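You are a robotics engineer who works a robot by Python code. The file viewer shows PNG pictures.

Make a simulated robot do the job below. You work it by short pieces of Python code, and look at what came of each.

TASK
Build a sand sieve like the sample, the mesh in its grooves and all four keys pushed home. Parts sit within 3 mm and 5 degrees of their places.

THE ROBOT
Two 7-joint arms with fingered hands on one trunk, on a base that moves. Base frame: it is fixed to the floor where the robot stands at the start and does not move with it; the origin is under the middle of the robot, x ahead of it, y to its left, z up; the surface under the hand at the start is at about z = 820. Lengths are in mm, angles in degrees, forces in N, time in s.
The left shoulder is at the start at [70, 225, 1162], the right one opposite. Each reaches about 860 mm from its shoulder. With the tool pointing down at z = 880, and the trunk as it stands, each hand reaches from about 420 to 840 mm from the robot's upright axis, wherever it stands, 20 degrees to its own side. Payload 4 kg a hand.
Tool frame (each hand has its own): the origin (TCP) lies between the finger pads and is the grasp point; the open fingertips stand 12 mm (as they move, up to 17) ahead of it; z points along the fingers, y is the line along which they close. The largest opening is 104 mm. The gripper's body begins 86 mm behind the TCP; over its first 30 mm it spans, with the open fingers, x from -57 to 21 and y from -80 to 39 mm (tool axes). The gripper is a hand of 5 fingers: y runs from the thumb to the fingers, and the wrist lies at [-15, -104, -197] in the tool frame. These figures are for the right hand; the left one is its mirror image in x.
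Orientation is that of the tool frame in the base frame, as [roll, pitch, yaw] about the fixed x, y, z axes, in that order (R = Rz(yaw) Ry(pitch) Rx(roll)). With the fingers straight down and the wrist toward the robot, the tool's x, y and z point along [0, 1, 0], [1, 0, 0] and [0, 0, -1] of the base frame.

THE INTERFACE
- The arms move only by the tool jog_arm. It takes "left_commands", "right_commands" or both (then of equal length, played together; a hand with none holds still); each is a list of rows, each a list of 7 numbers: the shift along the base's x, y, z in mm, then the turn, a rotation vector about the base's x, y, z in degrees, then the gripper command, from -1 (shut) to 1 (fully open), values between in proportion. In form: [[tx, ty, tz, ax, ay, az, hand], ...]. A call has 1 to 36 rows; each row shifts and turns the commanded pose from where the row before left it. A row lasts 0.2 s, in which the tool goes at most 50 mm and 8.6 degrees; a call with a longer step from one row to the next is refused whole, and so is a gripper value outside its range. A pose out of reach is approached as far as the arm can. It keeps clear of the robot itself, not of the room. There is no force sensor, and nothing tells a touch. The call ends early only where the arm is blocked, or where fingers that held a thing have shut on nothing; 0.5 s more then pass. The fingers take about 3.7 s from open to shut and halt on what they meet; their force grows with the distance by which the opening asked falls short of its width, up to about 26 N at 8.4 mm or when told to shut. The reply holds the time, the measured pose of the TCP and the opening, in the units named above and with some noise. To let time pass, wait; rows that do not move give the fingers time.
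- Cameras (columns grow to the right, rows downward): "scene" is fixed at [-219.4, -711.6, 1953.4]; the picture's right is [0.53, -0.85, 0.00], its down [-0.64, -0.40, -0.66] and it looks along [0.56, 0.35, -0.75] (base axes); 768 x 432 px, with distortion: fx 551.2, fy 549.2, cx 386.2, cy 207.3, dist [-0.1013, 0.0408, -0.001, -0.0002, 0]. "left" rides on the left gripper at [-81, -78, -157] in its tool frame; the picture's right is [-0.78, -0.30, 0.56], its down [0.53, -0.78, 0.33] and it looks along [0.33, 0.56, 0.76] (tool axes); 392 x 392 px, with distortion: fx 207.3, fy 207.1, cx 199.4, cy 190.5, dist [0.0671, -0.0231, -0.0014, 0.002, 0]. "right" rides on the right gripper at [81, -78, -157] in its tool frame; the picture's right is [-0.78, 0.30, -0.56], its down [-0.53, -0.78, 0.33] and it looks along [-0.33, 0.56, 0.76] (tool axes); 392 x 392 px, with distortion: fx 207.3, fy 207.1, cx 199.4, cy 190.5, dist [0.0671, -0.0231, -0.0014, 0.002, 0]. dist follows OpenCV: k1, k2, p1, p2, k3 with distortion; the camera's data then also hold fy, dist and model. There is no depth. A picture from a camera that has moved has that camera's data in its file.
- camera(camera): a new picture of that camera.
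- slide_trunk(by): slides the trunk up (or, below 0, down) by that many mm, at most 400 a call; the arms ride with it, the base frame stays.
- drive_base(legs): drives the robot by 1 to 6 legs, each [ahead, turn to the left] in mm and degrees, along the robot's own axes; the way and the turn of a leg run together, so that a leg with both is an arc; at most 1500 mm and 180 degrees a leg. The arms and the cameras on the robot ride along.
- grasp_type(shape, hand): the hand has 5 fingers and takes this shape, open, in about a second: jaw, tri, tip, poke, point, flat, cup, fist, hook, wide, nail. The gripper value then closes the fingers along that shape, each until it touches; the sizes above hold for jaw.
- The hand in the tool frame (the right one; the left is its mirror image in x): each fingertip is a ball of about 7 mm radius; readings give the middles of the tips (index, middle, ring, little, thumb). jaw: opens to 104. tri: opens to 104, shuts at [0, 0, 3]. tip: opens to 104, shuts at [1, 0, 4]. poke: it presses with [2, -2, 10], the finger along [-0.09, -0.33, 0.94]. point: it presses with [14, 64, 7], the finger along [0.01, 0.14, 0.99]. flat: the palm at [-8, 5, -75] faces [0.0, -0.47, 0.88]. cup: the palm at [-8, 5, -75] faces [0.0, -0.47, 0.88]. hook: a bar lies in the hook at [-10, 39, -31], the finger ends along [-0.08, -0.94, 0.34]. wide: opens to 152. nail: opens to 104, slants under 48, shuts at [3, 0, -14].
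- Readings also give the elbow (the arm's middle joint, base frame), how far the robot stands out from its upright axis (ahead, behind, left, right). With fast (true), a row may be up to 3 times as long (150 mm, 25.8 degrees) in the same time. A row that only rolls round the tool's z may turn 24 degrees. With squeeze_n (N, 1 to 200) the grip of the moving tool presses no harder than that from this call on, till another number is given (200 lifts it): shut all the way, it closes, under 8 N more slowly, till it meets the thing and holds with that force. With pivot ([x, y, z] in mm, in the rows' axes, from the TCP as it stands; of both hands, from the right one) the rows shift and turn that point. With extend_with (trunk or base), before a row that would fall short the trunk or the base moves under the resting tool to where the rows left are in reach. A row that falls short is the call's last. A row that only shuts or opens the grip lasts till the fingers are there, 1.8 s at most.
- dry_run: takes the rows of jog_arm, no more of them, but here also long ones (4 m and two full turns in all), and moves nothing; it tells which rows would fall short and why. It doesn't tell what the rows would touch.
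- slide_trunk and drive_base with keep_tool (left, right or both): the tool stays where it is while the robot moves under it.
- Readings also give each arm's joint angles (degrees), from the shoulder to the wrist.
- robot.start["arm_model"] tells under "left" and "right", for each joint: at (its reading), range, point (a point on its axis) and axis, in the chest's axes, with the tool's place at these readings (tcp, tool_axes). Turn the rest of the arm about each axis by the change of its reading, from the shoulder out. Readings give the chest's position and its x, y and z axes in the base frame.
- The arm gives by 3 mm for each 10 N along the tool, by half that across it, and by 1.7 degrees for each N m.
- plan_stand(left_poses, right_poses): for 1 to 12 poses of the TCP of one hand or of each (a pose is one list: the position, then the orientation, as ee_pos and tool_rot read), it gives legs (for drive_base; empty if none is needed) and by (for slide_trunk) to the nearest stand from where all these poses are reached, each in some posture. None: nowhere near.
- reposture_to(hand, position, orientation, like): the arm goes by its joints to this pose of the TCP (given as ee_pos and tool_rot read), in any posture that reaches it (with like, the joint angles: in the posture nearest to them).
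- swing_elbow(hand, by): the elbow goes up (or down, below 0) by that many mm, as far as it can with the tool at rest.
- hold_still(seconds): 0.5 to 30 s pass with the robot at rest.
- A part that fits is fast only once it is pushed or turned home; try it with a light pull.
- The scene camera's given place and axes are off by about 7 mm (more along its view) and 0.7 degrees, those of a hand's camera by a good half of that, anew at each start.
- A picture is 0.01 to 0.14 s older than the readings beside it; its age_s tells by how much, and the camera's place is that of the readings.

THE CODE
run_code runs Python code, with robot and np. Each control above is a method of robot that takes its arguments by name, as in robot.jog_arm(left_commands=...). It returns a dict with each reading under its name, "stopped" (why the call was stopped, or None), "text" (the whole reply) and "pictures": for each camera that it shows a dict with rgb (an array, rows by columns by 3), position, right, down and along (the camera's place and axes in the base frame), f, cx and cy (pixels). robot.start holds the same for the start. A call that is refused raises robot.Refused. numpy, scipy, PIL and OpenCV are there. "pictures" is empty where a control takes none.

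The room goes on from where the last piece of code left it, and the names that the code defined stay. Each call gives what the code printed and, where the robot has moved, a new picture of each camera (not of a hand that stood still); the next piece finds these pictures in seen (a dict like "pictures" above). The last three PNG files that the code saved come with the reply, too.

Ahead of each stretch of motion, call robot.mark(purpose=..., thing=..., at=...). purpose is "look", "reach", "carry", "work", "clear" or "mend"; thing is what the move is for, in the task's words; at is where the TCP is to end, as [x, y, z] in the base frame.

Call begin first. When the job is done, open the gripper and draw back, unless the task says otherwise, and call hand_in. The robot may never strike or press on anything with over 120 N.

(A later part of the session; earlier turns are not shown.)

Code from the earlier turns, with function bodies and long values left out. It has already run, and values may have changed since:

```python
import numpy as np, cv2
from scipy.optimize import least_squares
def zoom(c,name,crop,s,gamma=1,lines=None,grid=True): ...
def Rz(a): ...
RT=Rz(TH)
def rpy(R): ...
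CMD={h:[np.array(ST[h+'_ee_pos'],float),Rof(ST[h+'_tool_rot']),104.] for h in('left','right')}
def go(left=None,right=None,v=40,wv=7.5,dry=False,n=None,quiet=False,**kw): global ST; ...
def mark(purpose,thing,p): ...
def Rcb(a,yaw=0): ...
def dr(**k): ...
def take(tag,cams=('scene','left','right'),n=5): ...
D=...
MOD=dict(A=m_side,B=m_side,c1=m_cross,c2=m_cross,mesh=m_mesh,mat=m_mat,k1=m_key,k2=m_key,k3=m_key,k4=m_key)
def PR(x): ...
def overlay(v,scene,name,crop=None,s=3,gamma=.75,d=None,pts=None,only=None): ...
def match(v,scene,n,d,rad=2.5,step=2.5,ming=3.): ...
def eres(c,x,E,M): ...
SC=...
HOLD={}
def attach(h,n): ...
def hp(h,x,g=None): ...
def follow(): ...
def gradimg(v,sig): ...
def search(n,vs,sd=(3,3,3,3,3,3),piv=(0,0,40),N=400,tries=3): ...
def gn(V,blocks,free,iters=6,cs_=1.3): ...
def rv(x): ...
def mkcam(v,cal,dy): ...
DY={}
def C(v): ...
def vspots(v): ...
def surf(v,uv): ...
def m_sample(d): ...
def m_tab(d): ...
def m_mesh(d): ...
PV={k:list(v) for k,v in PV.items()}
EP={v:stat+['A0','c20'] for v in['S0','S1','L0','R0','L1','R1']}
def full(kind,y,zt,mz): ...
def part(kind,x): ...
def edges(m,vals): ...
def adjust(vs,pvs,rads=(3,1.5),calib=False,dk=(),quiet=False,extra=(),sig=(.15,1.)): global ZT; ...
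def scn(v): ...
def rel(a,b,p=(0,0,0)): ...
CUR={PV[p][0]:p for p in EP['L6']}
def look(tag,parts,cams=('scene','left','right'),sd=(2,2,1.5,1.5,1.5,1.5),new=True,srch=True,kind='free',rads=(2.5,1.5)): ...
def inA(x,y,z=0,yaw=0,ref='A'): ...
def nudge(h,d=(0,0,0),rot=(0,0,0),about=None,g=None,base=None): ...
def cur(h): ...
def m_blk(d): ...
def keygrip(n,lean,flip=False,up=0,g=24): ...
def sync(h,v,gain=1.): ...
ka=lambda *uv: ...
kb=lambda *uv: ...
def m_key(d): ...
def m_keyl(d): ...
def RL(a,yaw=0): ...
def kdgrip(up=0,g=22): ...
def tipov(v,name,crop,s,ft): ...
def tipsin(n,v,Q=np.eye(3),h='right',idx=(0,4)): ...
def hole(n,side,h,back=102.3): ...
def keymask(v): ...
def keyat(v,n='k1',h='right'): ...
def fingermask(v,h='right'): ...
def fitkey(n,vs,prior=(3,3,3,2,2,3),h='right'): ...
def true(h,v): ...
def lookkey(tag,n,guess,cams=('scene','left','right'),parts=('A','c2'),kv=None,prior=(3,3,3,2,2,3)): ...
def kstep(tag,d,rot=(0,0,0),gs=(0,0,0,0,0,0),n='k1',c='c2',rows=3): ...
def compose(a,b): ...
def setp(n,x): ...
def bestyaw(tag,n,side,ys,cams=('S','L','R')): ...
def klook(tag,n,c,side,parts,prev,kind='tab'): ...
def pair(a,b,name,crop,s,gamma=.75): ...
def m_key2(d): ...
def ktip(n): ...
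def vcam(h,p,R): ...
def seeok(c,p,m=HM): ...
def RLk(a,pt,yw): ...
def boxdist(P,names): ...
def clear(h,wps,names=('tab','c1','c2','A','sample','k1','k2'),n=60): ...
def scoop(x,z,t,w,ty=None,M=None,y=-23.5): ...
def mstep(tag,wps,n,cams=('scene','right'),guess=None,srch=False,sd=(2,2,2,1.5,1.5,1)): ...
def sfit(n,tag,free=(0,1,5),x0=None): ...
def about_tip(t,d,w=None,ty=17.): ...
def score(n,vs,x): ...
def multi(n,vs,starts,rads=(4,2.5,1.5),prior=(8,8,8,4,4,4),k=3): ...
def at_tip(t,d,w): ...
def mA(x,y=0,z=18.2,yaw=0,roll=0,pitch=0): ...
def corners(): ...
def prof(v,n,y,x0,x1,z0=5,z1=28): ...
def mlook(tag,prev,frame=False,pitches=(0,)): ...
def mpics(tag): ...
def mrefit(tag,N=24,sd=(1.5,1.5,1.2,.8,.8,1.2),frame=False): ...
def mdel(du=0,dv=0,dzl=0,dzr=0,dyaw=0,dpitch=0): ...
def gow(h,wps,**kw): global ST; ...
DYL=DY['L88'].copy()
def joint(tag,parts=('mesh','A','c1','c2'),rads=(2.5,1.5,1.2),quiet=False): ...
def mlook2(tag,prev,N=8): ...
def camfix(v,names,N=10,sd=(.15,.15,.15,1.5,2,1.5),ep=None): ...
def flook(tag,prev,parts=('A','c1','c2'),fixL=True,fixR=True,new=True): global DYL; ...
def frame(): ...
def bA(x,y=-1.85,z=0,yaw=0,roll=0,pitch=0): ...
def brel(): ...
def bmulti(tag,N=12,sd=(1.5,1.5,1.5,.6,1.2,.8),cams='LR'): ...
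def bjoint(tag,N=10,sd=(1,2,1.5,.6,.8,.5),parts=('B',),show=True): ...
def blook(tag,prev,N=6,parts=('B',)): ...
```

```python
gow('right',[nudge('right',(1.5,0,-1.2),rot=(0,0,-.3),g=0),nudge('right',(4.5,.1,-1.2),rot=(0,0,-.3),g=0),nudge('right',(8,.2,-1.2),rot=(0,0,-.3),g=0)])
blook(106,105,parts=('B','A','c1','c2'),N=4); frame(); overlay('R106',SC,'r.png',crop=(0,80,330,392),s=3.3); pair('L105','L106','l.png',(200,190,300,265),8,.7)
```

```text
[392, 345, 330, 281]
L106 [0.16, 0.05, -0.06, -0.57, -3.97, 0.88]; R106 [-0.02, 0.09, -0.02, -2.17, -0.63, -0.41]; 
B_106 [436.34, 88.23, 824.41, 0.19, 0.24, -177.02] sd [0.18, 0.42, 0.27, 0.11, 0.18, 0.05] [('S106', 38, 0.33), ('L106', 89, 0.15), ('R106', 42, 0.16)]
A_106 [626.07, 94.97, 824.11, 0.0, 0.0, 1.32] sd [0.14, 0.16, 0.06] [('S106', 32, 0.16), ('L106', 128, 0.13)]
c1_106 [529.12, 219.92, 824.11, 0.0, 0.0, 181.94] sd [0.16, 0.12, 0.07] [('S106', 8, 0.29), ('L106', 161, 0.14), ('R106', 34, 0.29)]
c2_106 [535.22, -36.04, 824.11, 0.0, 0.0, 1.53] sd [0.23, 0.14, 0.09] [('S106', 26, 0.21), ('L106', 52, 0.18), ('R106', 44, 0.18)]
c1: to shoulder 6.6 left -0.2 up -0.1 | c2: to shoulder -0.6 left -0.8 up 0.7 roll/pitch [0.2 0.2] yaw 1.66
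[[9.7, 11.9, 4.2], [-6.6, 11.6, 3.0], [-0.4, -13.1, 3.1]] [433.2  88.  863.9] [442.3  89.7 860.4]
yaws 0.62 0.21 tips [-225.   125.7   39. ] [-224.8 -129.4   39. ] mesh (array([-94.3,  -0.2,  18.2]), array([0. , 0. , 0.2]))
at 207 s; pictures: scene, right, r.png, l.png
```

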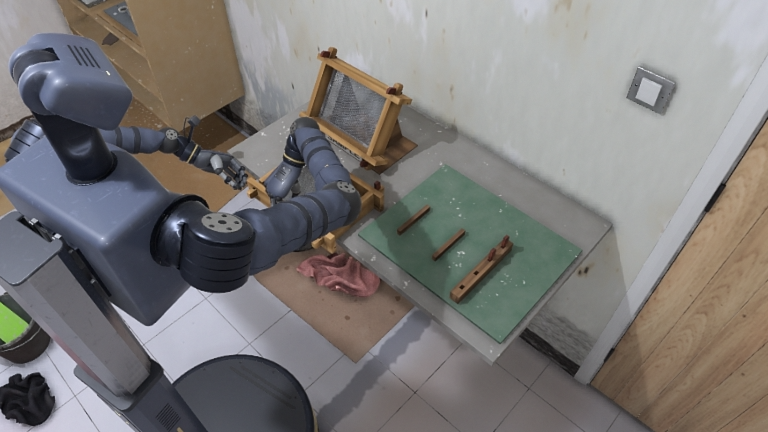

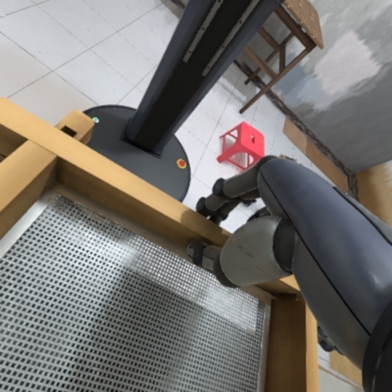

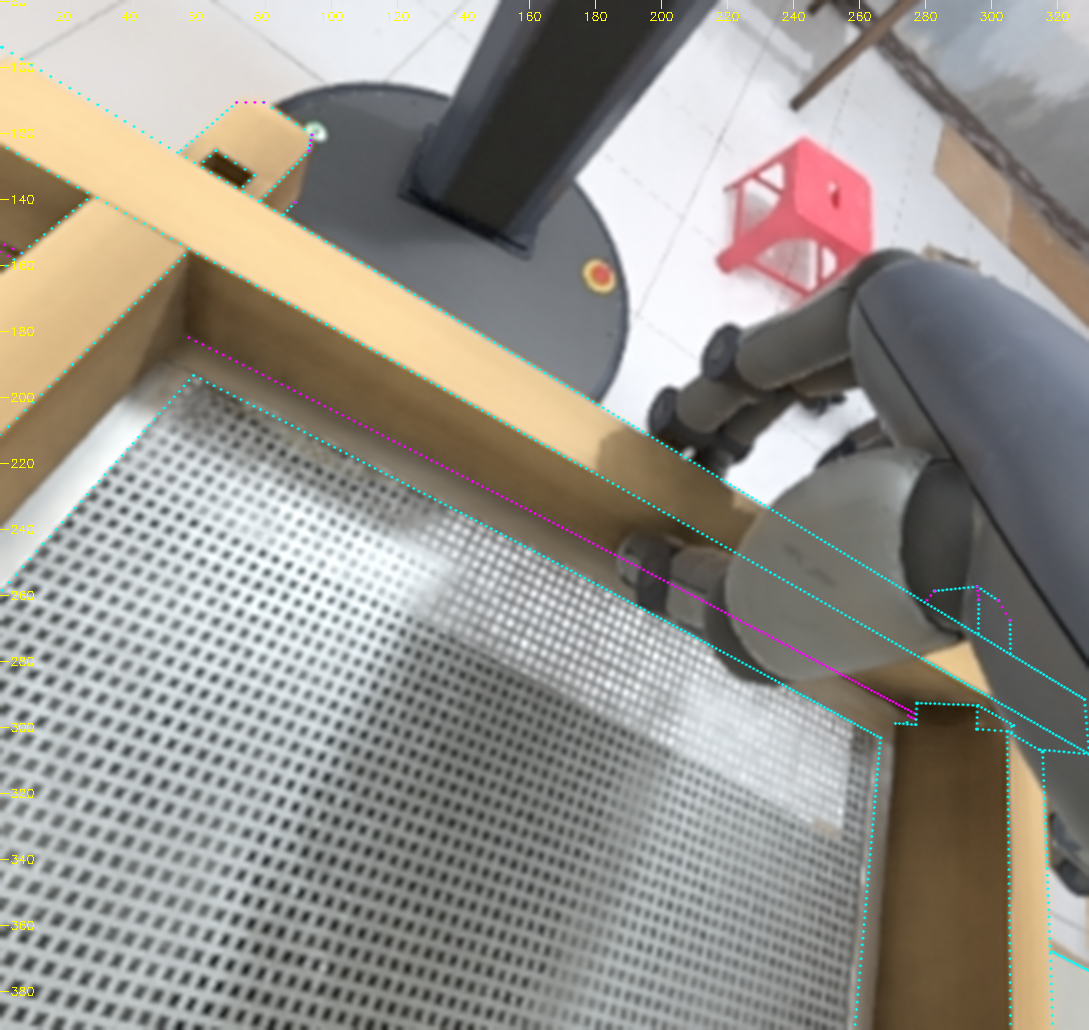

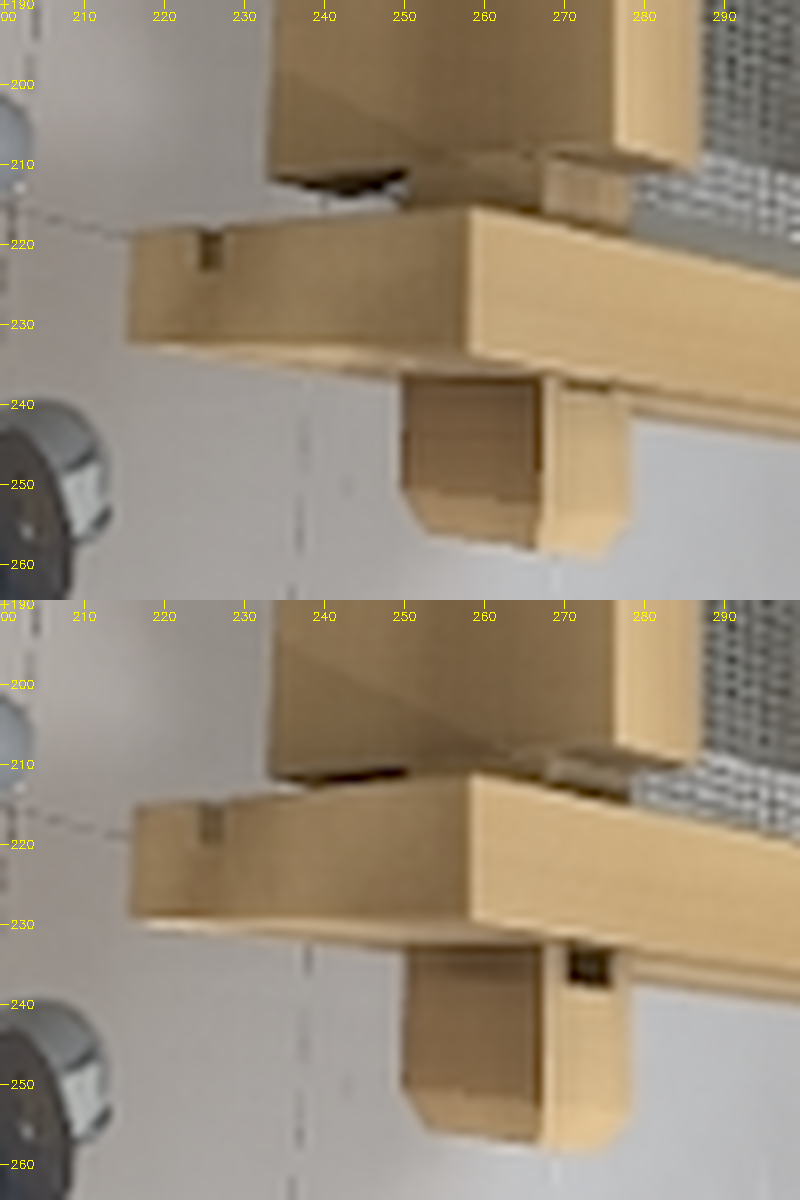

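```python
piv=SC['B'][:3]+PR(SC['B'])@[0,128,39]
go(right=[nudge('right',(.3,0,.5),rot=(0,0,-1.7),about=piv,g=0)],n=3,quiet=True)
take(107); follow(); DY['L107']=DYL.copy(); DY['R107']=DY['R106'].copy(); SC['B']=bA(-187.2,-1.8,0.2,yaw=.2)
bjoint(107,6,sd=(.8,1,.7,.2,.5,.4),parts=('B','A','c1','c2')); frame(); overlay('R107',SC,'r.png',crop=(0,80,330,392),s=3.3); pair('L106','L107','l.png',(200,190,300,265),8,.7)
```

```text
[390, 387, 387, 386, 386, 378]
L107 [0.17, 0.04, -0.06, -0.59, -3.88, 1.03]; R107 [0.02, 0.16, 0.04, -3.03, 0.5, 0.24]; 
B_107 [440.31, 88.85, 825.07, 0.22, 0.53, 181.53] sd [0.18, 0.27, 0.27, 0.1, 0.18, 0.05] [('S107', 38, 0.21), ('L107', 93, 0.18), ('R107', 45, 0.19)]
A_107 [626.35, 94.9, 824.11, 0.0, 0.0, 1.32] sd [0.14, 0.17, 0.06] [('S107', 32, 0.17), ('L107', 127, 0.12)]
c1_107 [529.66, 219.91, 824.11, 0.0, 0.0, 181.94] sd [0.18, 0.12, 0.07] [('S107', 12, 0.36), ('L107', 167, 0.12), ('R107', 27, 0.31)]
c2_107 [535.44, -36.09, 824.11, 0.0, 0.0, 1.49] sd [0.23, 0.14, 0.08] [('S107', 27, 0.2), ('L107', 49, 0.23), ('R107', 45, 0.17)]
c1: to shoulder 0.1 left 0.1 up 0.5 | c2: to shoulder -0.9 left -0.5 up 1.5 roll/pitch [0.2 0.5] yaw 0.22
yaws 0.63 0.18 tips [-224.8  125.8   39. ] [-224.9 -129.3   39. ] mesh (array([-94.5,  -0.1,  18.2]), array([0. , 0. , 0.2]))
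at 208 s; pictures: scene, right, r.png, l.png
```

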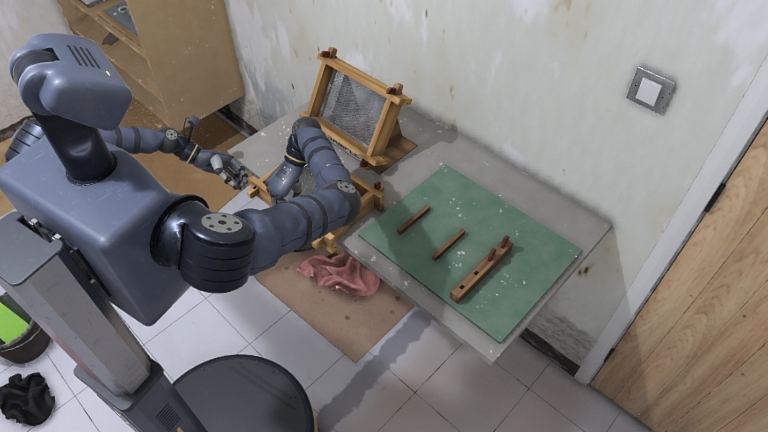

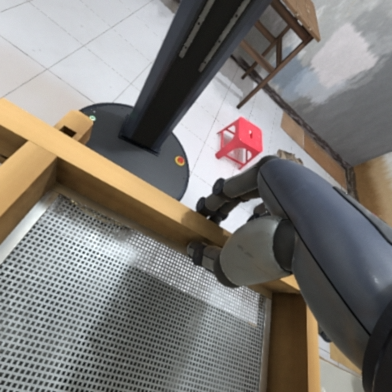

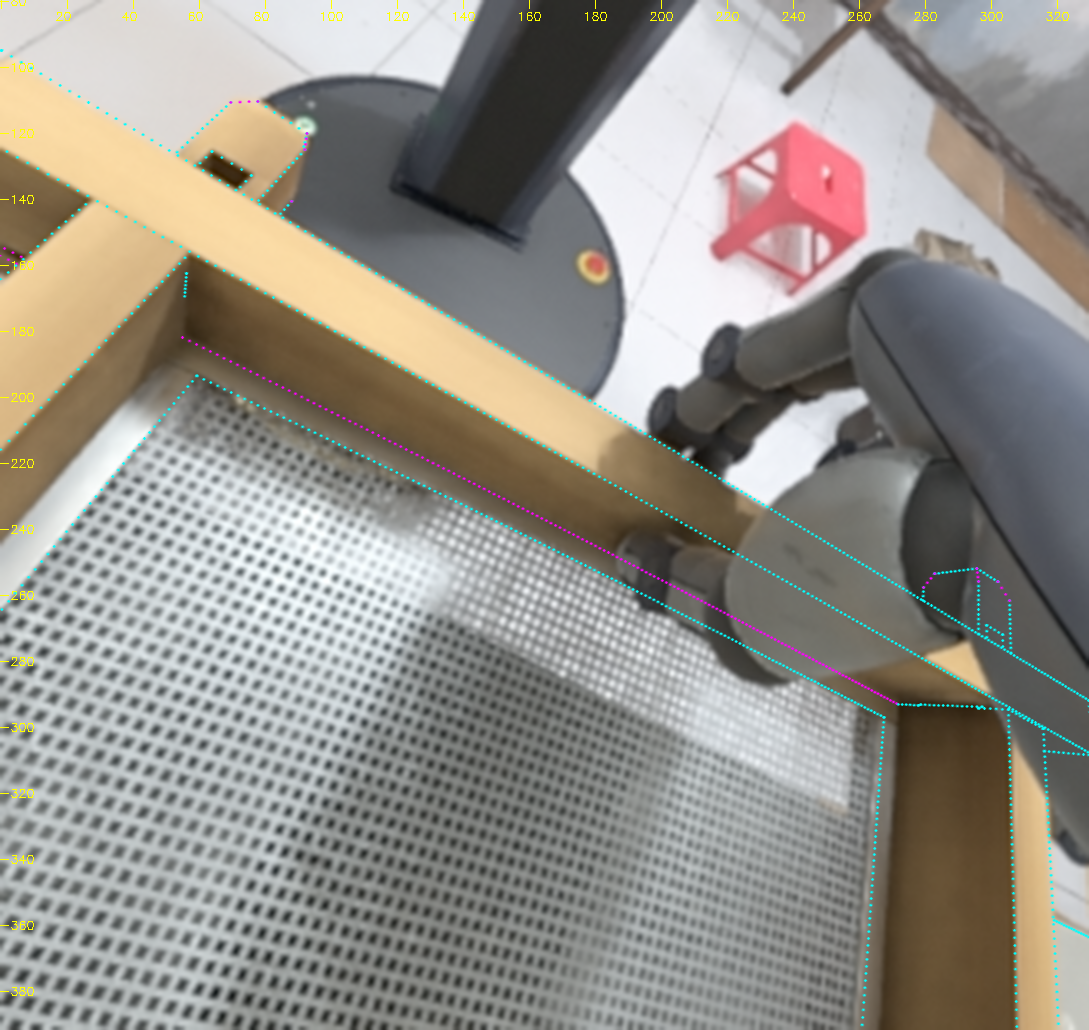

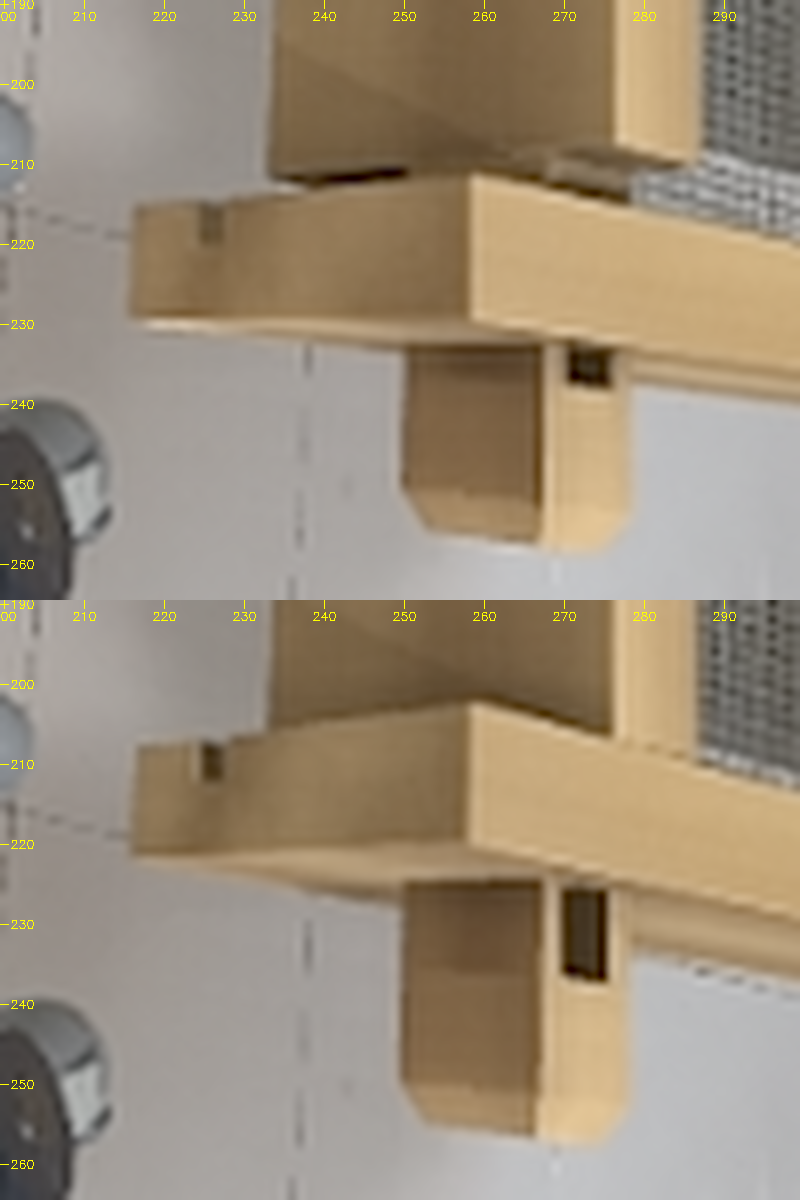

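```python
go(right=[nudge('right',(14,.3,.4),g=0)],n=4,quiet=True)
take(108); DY['L108']=DYL.copy(); DY['R108']=DY['R107'].copy()
FR=('A','B','c1','c2','mesh','k1','k2')
def moved(S0,d,yaw):
    c=(S0['A'][:3]+S0['B'][:3])/2; out={}
    for n in S0: x=S0[n].copy(); x[:3]=c+Rz(yaw)@(x[:3]-c)+[d[0],d[1],0]; x[5]+=yaw; out[n]=x
    return out
def rigid(tag,starts,names=FR,cams='SL',fitn=('A','B','c1','c2')):
    S0={n:SC[n].copy() for n in names}; res=[]
    for y in starts:
        y=np.array(y,float)
        for rad in (3.5,2,1.5):
            sc=dict(SC); sc.update(moved(S0,y[:2],y[2])); Ms=[(C(k+str(tag)),n,match(k+str(tag),sc,n,D,rad)) for k in cams for n in fitn]; Ms=[m for m in Ms if m[2] is not None]; E={n:MOD[n](D)[0] for n in fitn}
            def f(y): s=moved(S0,y[:2],y[2]); return np.concatenate([eres(c,s[n],E[n],M)/.5 for c,n,M in Ms])
            y=least_squares(f,y,loss='cauchy',f_scale=max(1,rad*.6)).x
        res.append((float(np.exp(-f(y)**2).sum()),y))
    res.sort(key=lambda r:-r[0]); print([(round(s),y.round(2).tolist()) for s,y in res[:3]]); y=res[0][1]
    for n,x in moved(S0,y[:2],y[2]).items(): p=n+'_%d'%tag; PV[p]=[n,'tab' if n in('A','c1','c2') else 'free',x]; CUR[n]=p; SC[n]=x.copy()
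rigid(108,[(12,0,0),(14,0,0),(13,0,1),(13,0,-1)])
joint(108,('B','A','c1','c2')); brel(); frame(); overlay('L108',SC,'l.png',crop=(170,0,392,280),s=3.5)
```

```text
[(326, [15.17, -1.32, 0.04]), (326, [15.17, -1.32, 0.04]), (326, [15.17, -1.32, 0.04])]
L108 [0.16, 0.05, -0.05, -0.6, -4.0, 1.08]; R108 [-0.08, 0.29, 0.09, -2.82, 0.54, -0.73]; 
B_108 [454.8, 87.96, 823.77, 0.02, 0.38, 181.44] sd [0.18, 0.28, 0.24, 0.1, 0.18, 0.05] [('S108', 38, 0.24), ('L108', 103, 0.14), ('R108', 43, 0.19)]
A_108 [640.74, 94.27, 824.11, 0.0, 0.0, 1.25] sd [0.15, 0.17, 0.06] [('S108', 34, 0.13), ('L108', 135, 0.13)]
c1_108 [544.42, 219.16, 824.11, 0.0, 0.0, 181.82] sd [0.22, 0.13, 0.07] [('S108', 11, 0.35), ('L108', 160, 0.17), ('R108', 27, 0.43)]
c2_108 [550.12, -37.1, 824.11, 0.0, 0.0, 1.76] sd [0.2, 0.17, 0.1] [('S108', 31, 0.12), ('L108', 48, 0.18), ('R108', 21, 0.29)]
c1: to shoulder 0.1 left -0.3 up -0.3 | c2: to shoulder -0.6 left -0.1 up -0.2 roll/pitch [0.  0.4] yaw 0.19
yaws 0.57 0.51 tips [-224.6  125.7   39. ] [-224.5 -130.5   39. ] mesh (array([-93.8,  -0.9,  18.2]), array([0. , 0. , 0.3]))
at 209 s; pictures: scene, right, l.png
```

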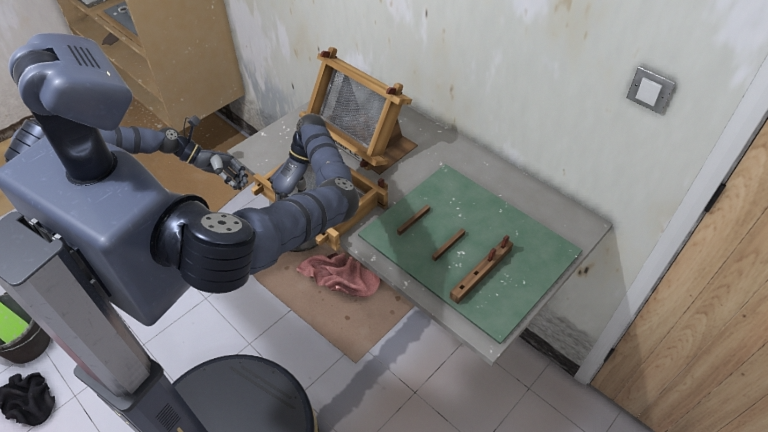

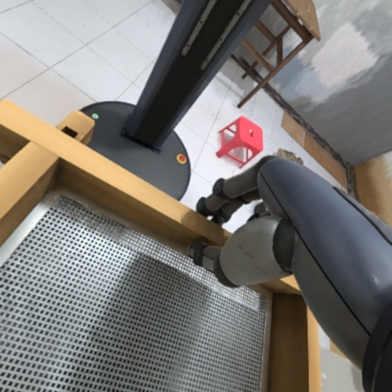

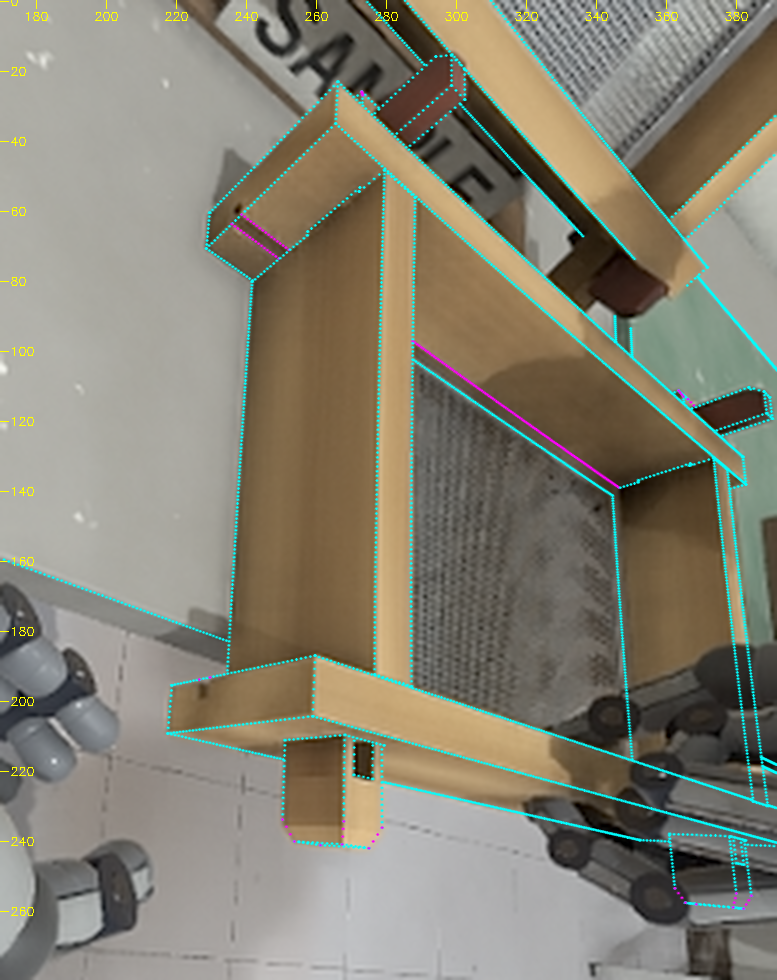

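```python
mark('clear','second long side',cur('right')[0]+[20,-40,90])
go(right=[(None,None,34)],n=1,quiet=True); HOLD.pop('right')
go(right=[nudge('right',(0,0,40)),nudge('right',(20,-40,90),rot=(0,0,-20))],v=30,quiet=True)
ST=robot.grasp_type(shape='tip',hand='right'); CMD['right'][2]=ST['right_width']
for ln in (0,-10):
  for n in ('k3','k4'):
    kg=keygrip(n,ln,True)
    w=[([540,-80,975],Rcb(0,0),60),([620,-270,975],Rcb(ln,-90),30),keygrip(n,ln,True,up=32),kg]; dr(right=w,n=34)
    dr(right=w+[keygrip(n,ln,True,up=45),([580,-230,975],Rcb(ln,-90),0),([436,-40 if n=='k4' else 216,950],Rcb(ln,2),0),([436,-40 if n=='k4' else 216,893],Rcb(ln,2),0)],n=36)
take(109); DY['L109']=DYL.copy(); DY['R109']=DY['R108'].copy()
for k in 'SLR': EP[k+'109']=list(CUR.values())
camfix('R109',['B','c1','c2','mesh','tab'],N=5)
joint(109,('B','A','c1','c2','mesh')); brel(); frame()
```

```text
every row is in reach
    every row is in reach
    every row is in reach
    every row is in reach
    every row is in reach
    every row is in reach
    every row is in reach
    every row is in reach
[(184, [0.21, 0.19, 0.14, -2.61, -0.07, 0.6]), (184, [0.21, 0.19, 0.14, -2.61, -0.07, 0.6])] 184
L109 [0.12, 0.01, -0.08, -0.86, -3.82, 1.74]; R109 [0.01, 0.11, 0.11, -2.15, 0.36, 1.28]; 
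B_109 [455.61, 88.03, 823.98, 0.16, 0.7, 181.4] sd [0.18, 0.32, 0.33, 0.12, 0.16, 0.05] [('S109', 47, 0.15), ('L109', 141, 0.19), ('R109', 54, 0.1)]
A_109 [640.92, 94.31, 824.11, 0.0, 0.0, 1.3] sd [0.17, 0.16, 0.07] [('S109', 16, 0.18), ('L109', 132, 0.11), ('R109', 8, 0.09)]
c1_109 [544.63, 219.37, 824.11, 0.0, 0.0, 181.68] sd [0.22, 0.13, 0.07] [('S109', 21, 0.25), ('L109', 162, 0.1), ('R109', 52, 0.25)]
c2_109 [550.57, -36.77, 824.11, 0.0, 0.0, 1.72] sd [0.3, 0.22, 0.08] [('L109', 81, 0.12), ('R109', 55, 0.22)]
mesh_109 [547.56, 91.23, 842.78, 1.42, 0.93, 1.41] sd [0.24, 0.23, 0.2, 0.11, 0.21, 0.09] [('S109', 28, 0.54), ('L109', 55, 0.2), ('R109', 97, 0.13)]
c1: to shoulder -0.4 left -0.6 up -0.4 | c2: to shoulder -0.7 left -0.3 up 0.3 roll/pitch [0.2 0.7] yaw 0.11
yaws 0.38 0.42 tips [-224.4  126.3   39. ] [-224.3 -130.    39. ] mesh (array([-93.4,  -1. ,  18.7]), array([1.4, 0.9, 0.1]))
at 214 s; pictures: scene, right
```

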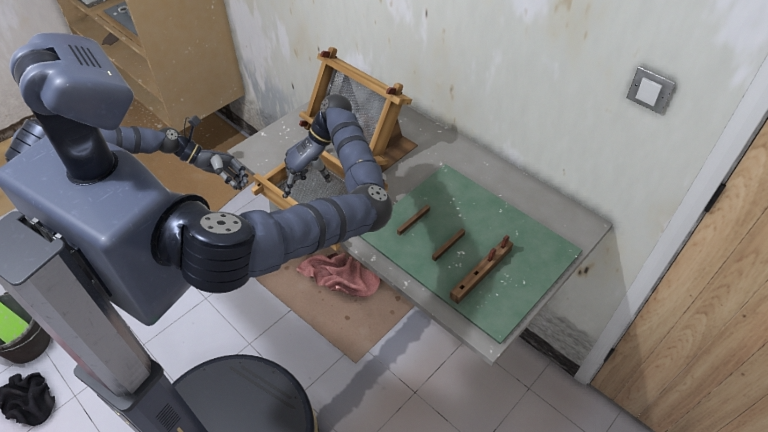

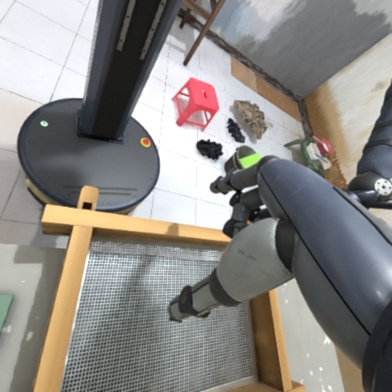

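```python
setp('mesh',mA(-93.3,-.9,18.2,yaw=.2))
kg=keygrip('k3',0,True); mark('reach','key 3',kg[0])
w=[([540,-80,975],Rcb(0,0),60),([620,-270,975],Rcb(0,-90),30),keygrip('k3',0,True,up=32)]
go(right=w,wv=8,squeeze_n=5)
take(110); DY['L110']=DYL.copy(); DY['R110']=np.array([-.1,0,.1,1.5,-1.5,1.2])
for k in 'SLR': EP[k+'110']=list(CUR.values())
camfix('R110',['mat','blk','tab','k3','k4'],N=6); adjust(['R110'],[],(1.5,))
print(tipsin('k3','R110'),true('right','R110')[0],cur('right')[0]); overlay('R110',SC,'r.png',s=2.5)
```

```text
left T [417.5 289.3 842.2] err [2.5 1.3 0.2] rot [0.2 0.1 0.3] w 25.4 q [27, 57, -60, 86, -58, 34, -161]
right T [ 673.4 -391.1  923. ] err [-4.1 -1.2  1.5] rot [ 0.3  0.5 -0.4] w 24.8 q [54, 45, -52, 61, 28, -101, 108]
t 220.5 chest [0.2, 0.6, 1273.2] stopped None
[(107, [-0.37, 0.22, -0.07, 1.95, 1.36, -0.41]), (106, [-0.36, 0.21, -0.07, 1.95, 1.35, -0.41])] 77
R110 [-0.28, 0.13, -0.05, 1.77, 1.26, -0.39]; 
[[  3.2 -23.   48.4]
 [  2.9  16.9  49.4]] [ 674.3 -393.6  921.1] [ 677.4 -390.   921.5]
at 221 s; pictures: scene, right, r.png
```

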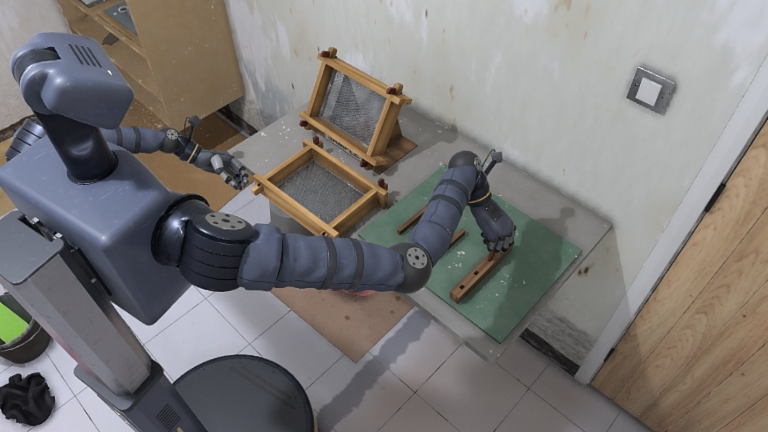

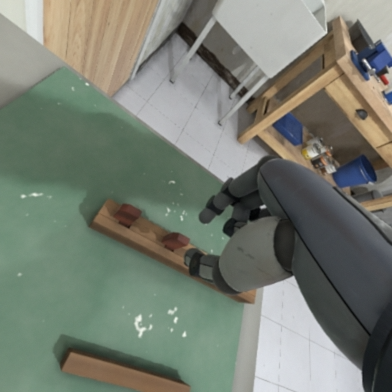

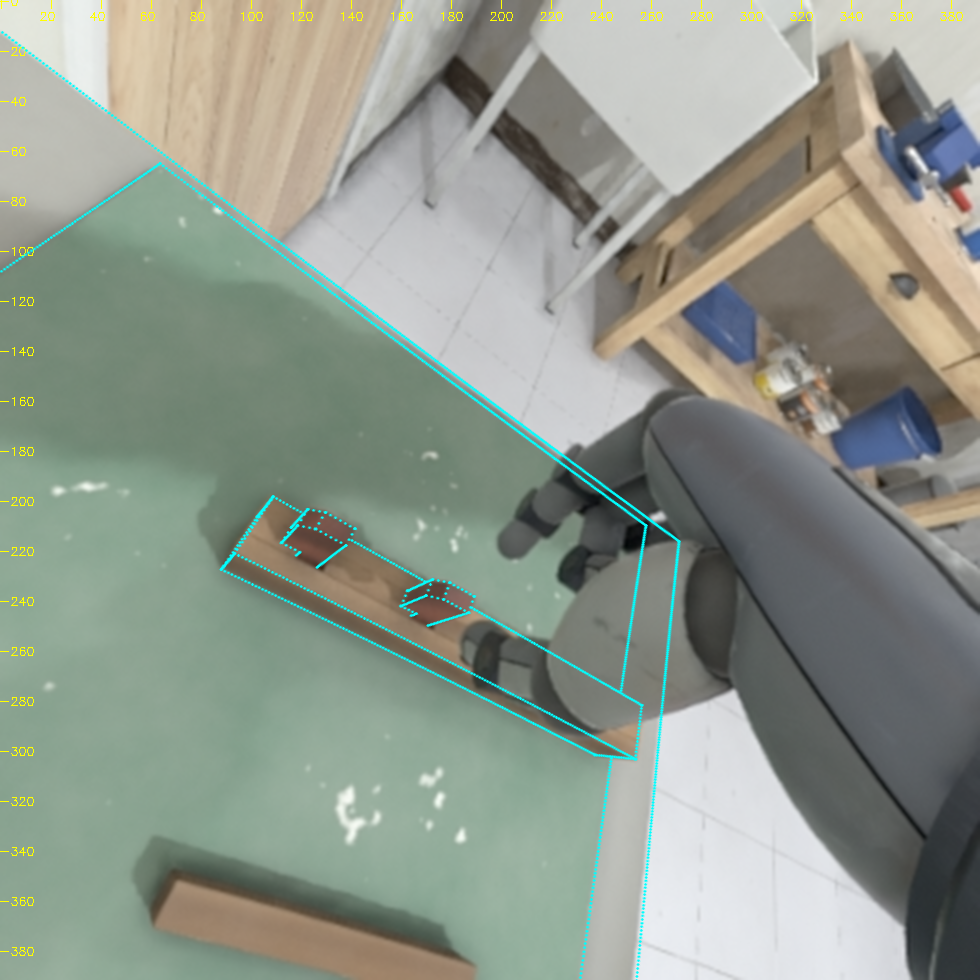

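```python
go(right=[nudge('right',(4,2.2,-17),g=17),nudge('right',(4,2.2,-32),g=14)],v=10,quiet=True)
take(111,('scene','right')); DY['R111']=DY['R110'].copy(); EP['R111']=EP['S111']=list(CUR.values())
camfix('R111',['mat','blk','tab','k3','k4'],N=4); adjust(['R111'],[],(1.5,))
print(tipsin('k3','R111'),true('right','R111')[0],cur('right')[0]); overlay('R111',SC,'r.png',crop=(110,180,240,290),s=7,only=['k3','k4','blk'])
```

```text
[(96, [0.17, 0.36, -0.02, 0.75, -1.86, -0.48]), (96, [0.17, 0.36, -0.02, 0.75, -1.86, -0.48])] 32
R111 [0.34, 0.31, 0.03, 0.67, -1.95, -0.6]; 
[[  9.1 -11.1  17.9]
 [  7.9  10.2  18.3]] [ 678.5 -392.4  887.9] [ 681.4 -387.8  889.5]
at 222 s; pictures: scene, right, r.png
```

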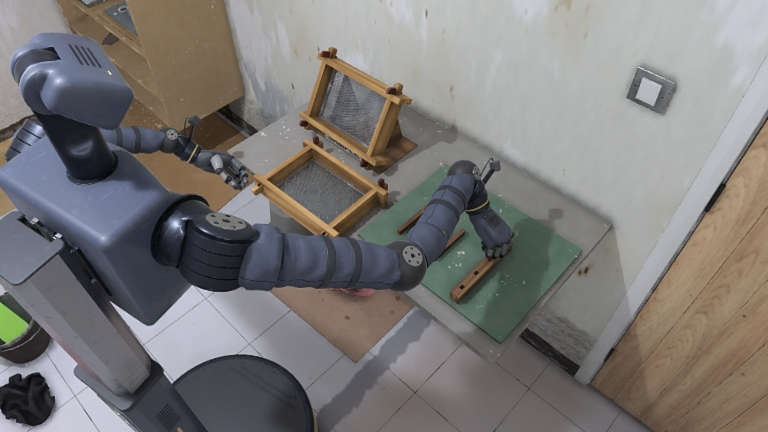

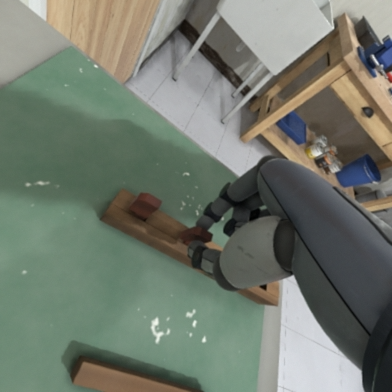

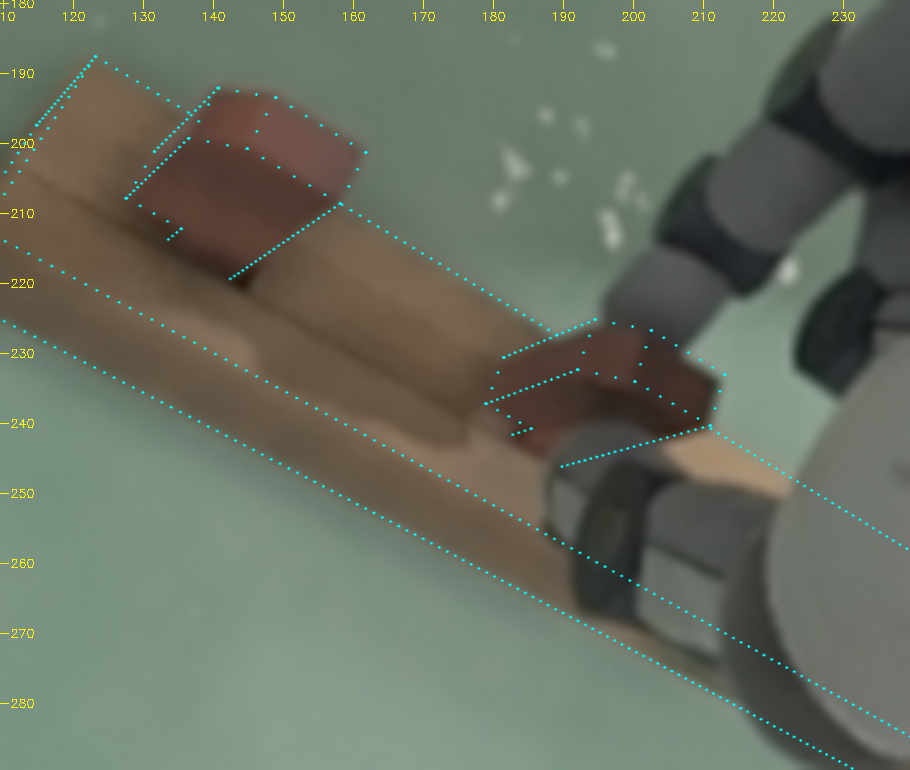

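```python
go(right=[(None,None,0)],n=1,squeeze_n=5,quiet=True); print(ST['right_width'],ST['right_fingertips'])
sync('right','R111'); attach('right','k3')
mark('carry','key 3',hp('right',hole('c1',1,0))[0])
go(right=[nudge('right',(0.5,0,44),g=0)],v=8,quiet=True); follow(); kx=SC['k3'].copy()
take(112,('scene','right')); DY['R112']=DY['R111'].copy(); CUR.pop('k3'); EP['R112']=EP['S112']=list(CUR.values())
camfix('R112',['mat','blk','tab','k4'],N=4); adjust(['R112'],[],(1.5,))
p,R=true('right','R112'); _,o,Ro=HOLD['right']; SC['k3']=np.r_[p+RT.T@R@o,rpy(RT.T@R@Ro)]
fitkey('k3',['R112'],(1.5,1,1,3,3,3)); print(tipsin('k3','R112'),ST['right_width'],ST['right_fingertips'])
overlay('R112',SC,'r.png',crop=(140,190,240,290),s=8,only=['k3','blk'])
```

```text
10.9 [[2.2, 7.5, 2.9], [-7.5, -2.7, -56.3], [-24.8, -6.1, -63.5], [-36.5, -6.9, -67.6], [-0.1, -10.8, 2.2]]
[(124, [0.54, 0.35, 0.03, -1.18, -2.32, -2.82]), (112, [-0.35, 0.19, -0.05, 1.3, -0.09, 1.45])] 103
R112 [0.48, 0.32, 0.07, -0.95, -2.11, -2.42]; 
k3 [667.87, -388.2, 909.32, 1.85, 3.2, -0.27] sd [0.55, 0.64, 0.99, 1.04, 0.86, 1.92] {'R112': (15, 0.09)}
[[  8.9 -12.   17.4]
 [  8.9   6.8  17.5]] 9.6 [[1.3, 8.0, 2.8], [-8.8, -2.0, -57.4], [-25.1, -5.0, -63.7], [-36.3, -6.0, -69.0], [1.4, -10.8, 2.3]]
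at 224 s; pictures: scene, right, r.png
```

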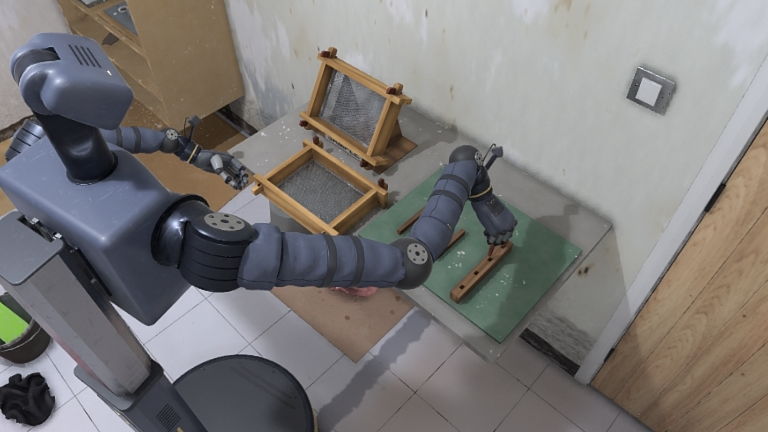

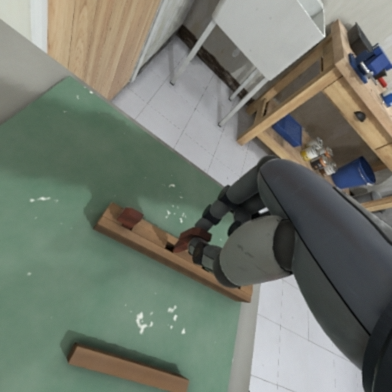

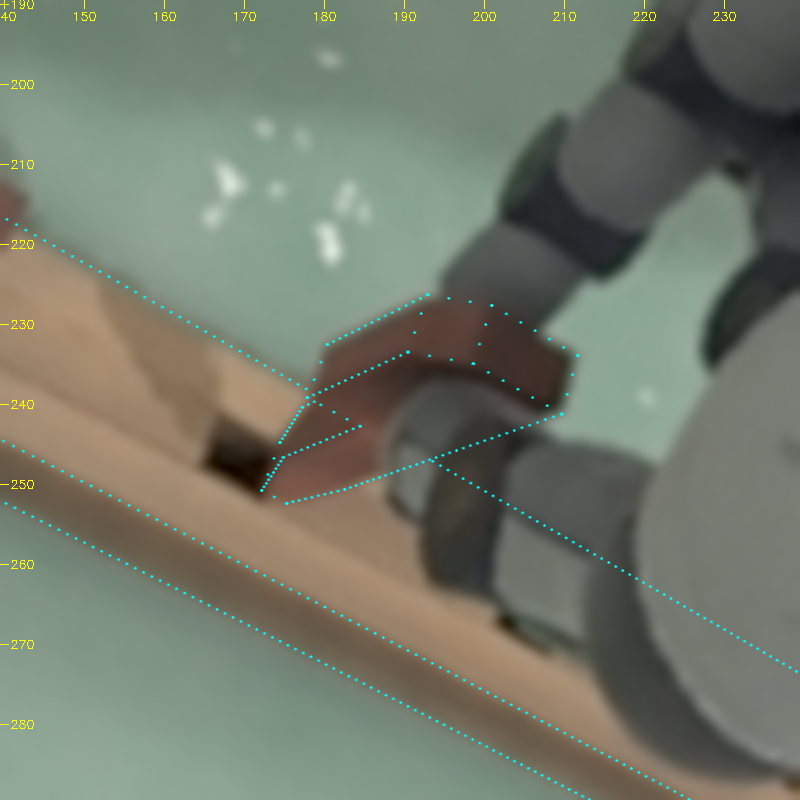

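```python
go(right=[nudge('right',(-3,4,22),g=0)],n=5,squeeze_n=6,quiet=True); print(ST['right_width'],ST['right_fingertips'])
take(113,('right',)); pair('R112','R113','r.png',(160,205,230,280),9,.7)
```

```text
7.4 [[0.6, 7.9, 3.8], [-8.3, -2.2, -57.7], [-24.9, -4.4, -64.8], [-36.0, -6.9, -70.0], [-0.3, -11.1, 1.4]]
at 226 s; pictures: scene, right, r.png
```

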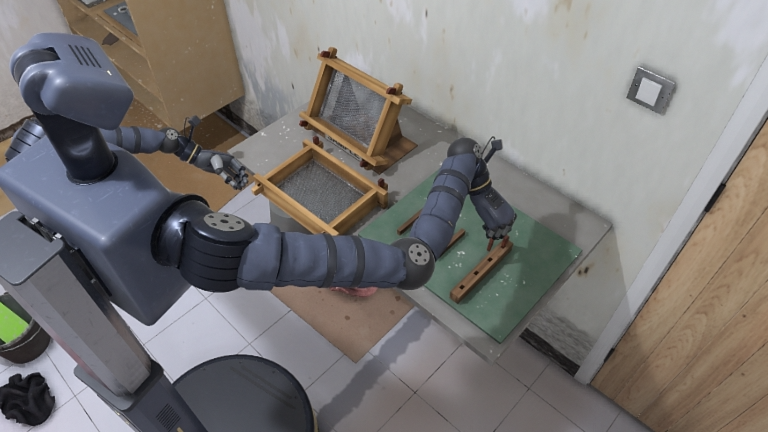

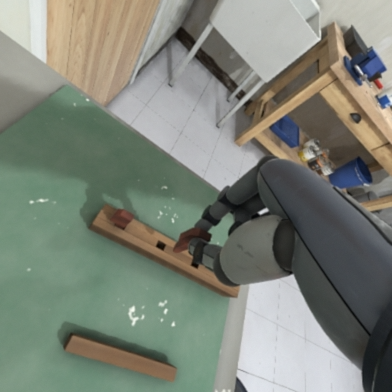

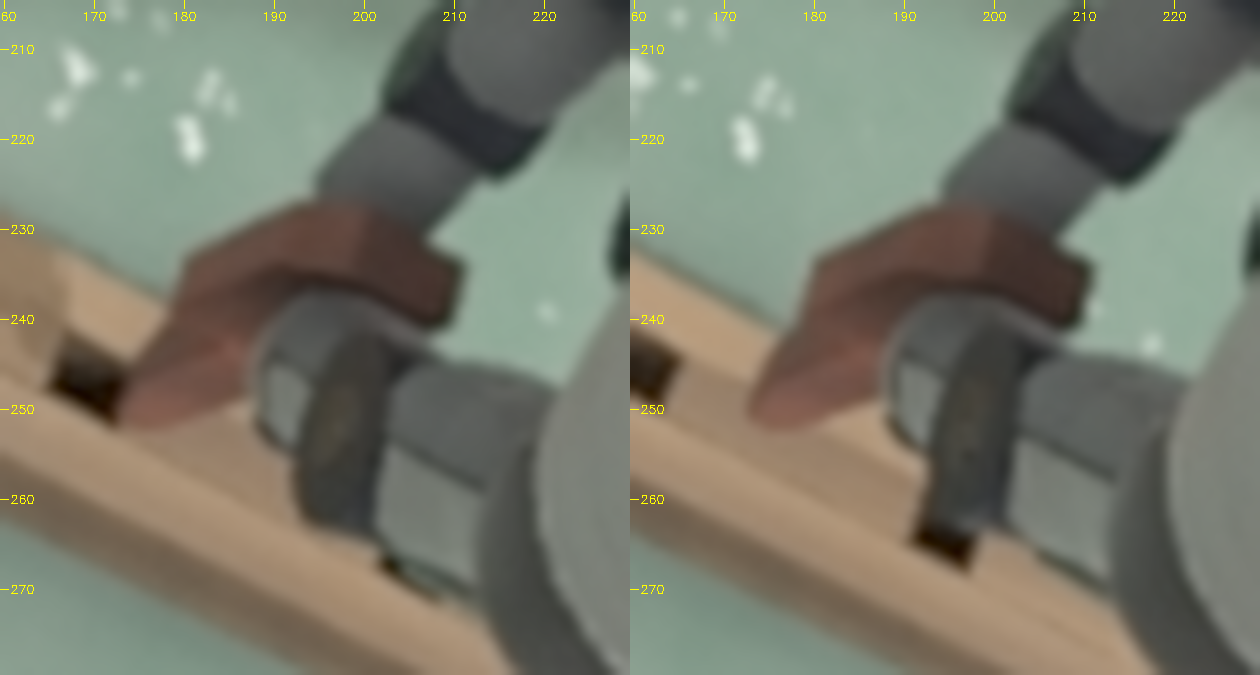

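```python
p,R=true('right','R112'); x=SC['k3']; HOLD['right']=('k3',(RT.T@R).T@(x[:3]-p),(RT.T@R).T@PR(x))
t=hp('right',hole('c1',1,56,back=104),0)
wp=[([610,-200,975],Rcb(0,-90),0),([520,120,970],t[1],0),(t[0]+[20,-15,10],t[1],0),t]
clear('right',wp); dr(right=wp)
go(right=wp,v=36); follow(); kx=SC['k3'].copy()
take(114); DY['L114']=DYL.copy(); DY['R114']=np.array([0,0,0,-2,1,.7])
for k in 'SLR': EP[k+'114']=list(CUR.values())
camfix('R114',['B','c1','mesh','tab','A'],N=6); joint(114,('B','A','c1','c2')); brel()
p,R=true('right','R114'); _,o,Ro=HOLD['right']; print(p,cur('right')[0],ST['right_fingertips'])
zoom(C('R114'),'r.png',(140,205,240,305),8,.8); zoom(C('L114'),'l.png',(250,160,380,260),8,.8)
```

```text
right {'tab': (119, 59, 2), 'c1': (60, 59, 1), 'c2': (79, 41, 8), 'A': (88, 37, 2), 'sample': (105, 44, 3), 'k1': (80, 38, 2), 'k2': (130, 53, 3)}
    every row is in reach
left T [417.4 289.1 842.4] err [2.4 1.1 0.4] rot [0.2 0.1 0.2] w 25.4 q [28, 57, -60, 86, -58, 34, -161]
right T [433.4 223.  948.8] err [ 0.3  2.9 -1. ] rot [ 0.2  0.4 -0.4] w 7.3 q [61, 11, -75, 88, 70, -59, -10]
t 232.0 chest [0.9, -0.1, 1270.8] stopped None
[(182, [0.15, -0.2, 0.02, -3.22, 2.63, -0.1]), (182, [0.15, -0.2, 0.02, -3.21, 2.63, -0.1])] 181
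L114 [0.09, 0.01, -0.07, -0.81, -3.67, 1.67]; R114 [0.12, -0.09, 0.06, -3.03, 2.6, 0.33]; 
B_114 [455.68, 87.82, 824.29, 0.32, 0.51, 181.43] sd [0.2, 0.35, 0.6, 0.22, 0.17, 0.06] [('S114', 45, 0.1), ('L114', 95, 0.25), ('R114', 50, 0.13)]
A_114 [641.0, 94.45, 824.11, 0.0, 0.0, 1.32] sd [0.14, 0.14, 0.06] [('S114', 44, 0.14), ('L114', 132, 0.13), ('R114', 41, 0.1)]
c1_114 [544.75, 219.52, 824.11, 0.0, 0.0, 181.71] sd [0.19, 0.1, 0.06] [('S114', 25, 0.18), ('L114', 162, 0.15), ('R114', 97, 0.12)]
c2_114 [550.65, -36.68, 824.11, 0.0, 0.0, 1.69] sd [0.35, 0.36, 0.23] [('S114', 11, 0.17), ('L114', 66, 0.16)]
c1: to shoulder -0.4 left -0.8 up -0.5 | c2: to shoulder -0.9 left -0.6 up 1.0 roll/pitch [0.3 0.5] yaw 0.11
[432.  225.7 948.1] [433.1 220.1 949.8] [[0.6, 7.9, 3.8], [-8.3, -2.2, -57.7], [-24.9, -4.4, -64.8], [-36.0, -6.9, -70.0], [2.1, -10.9, 2.7]]
at 232 s; pictures: scene, right, r.png, l.png
```

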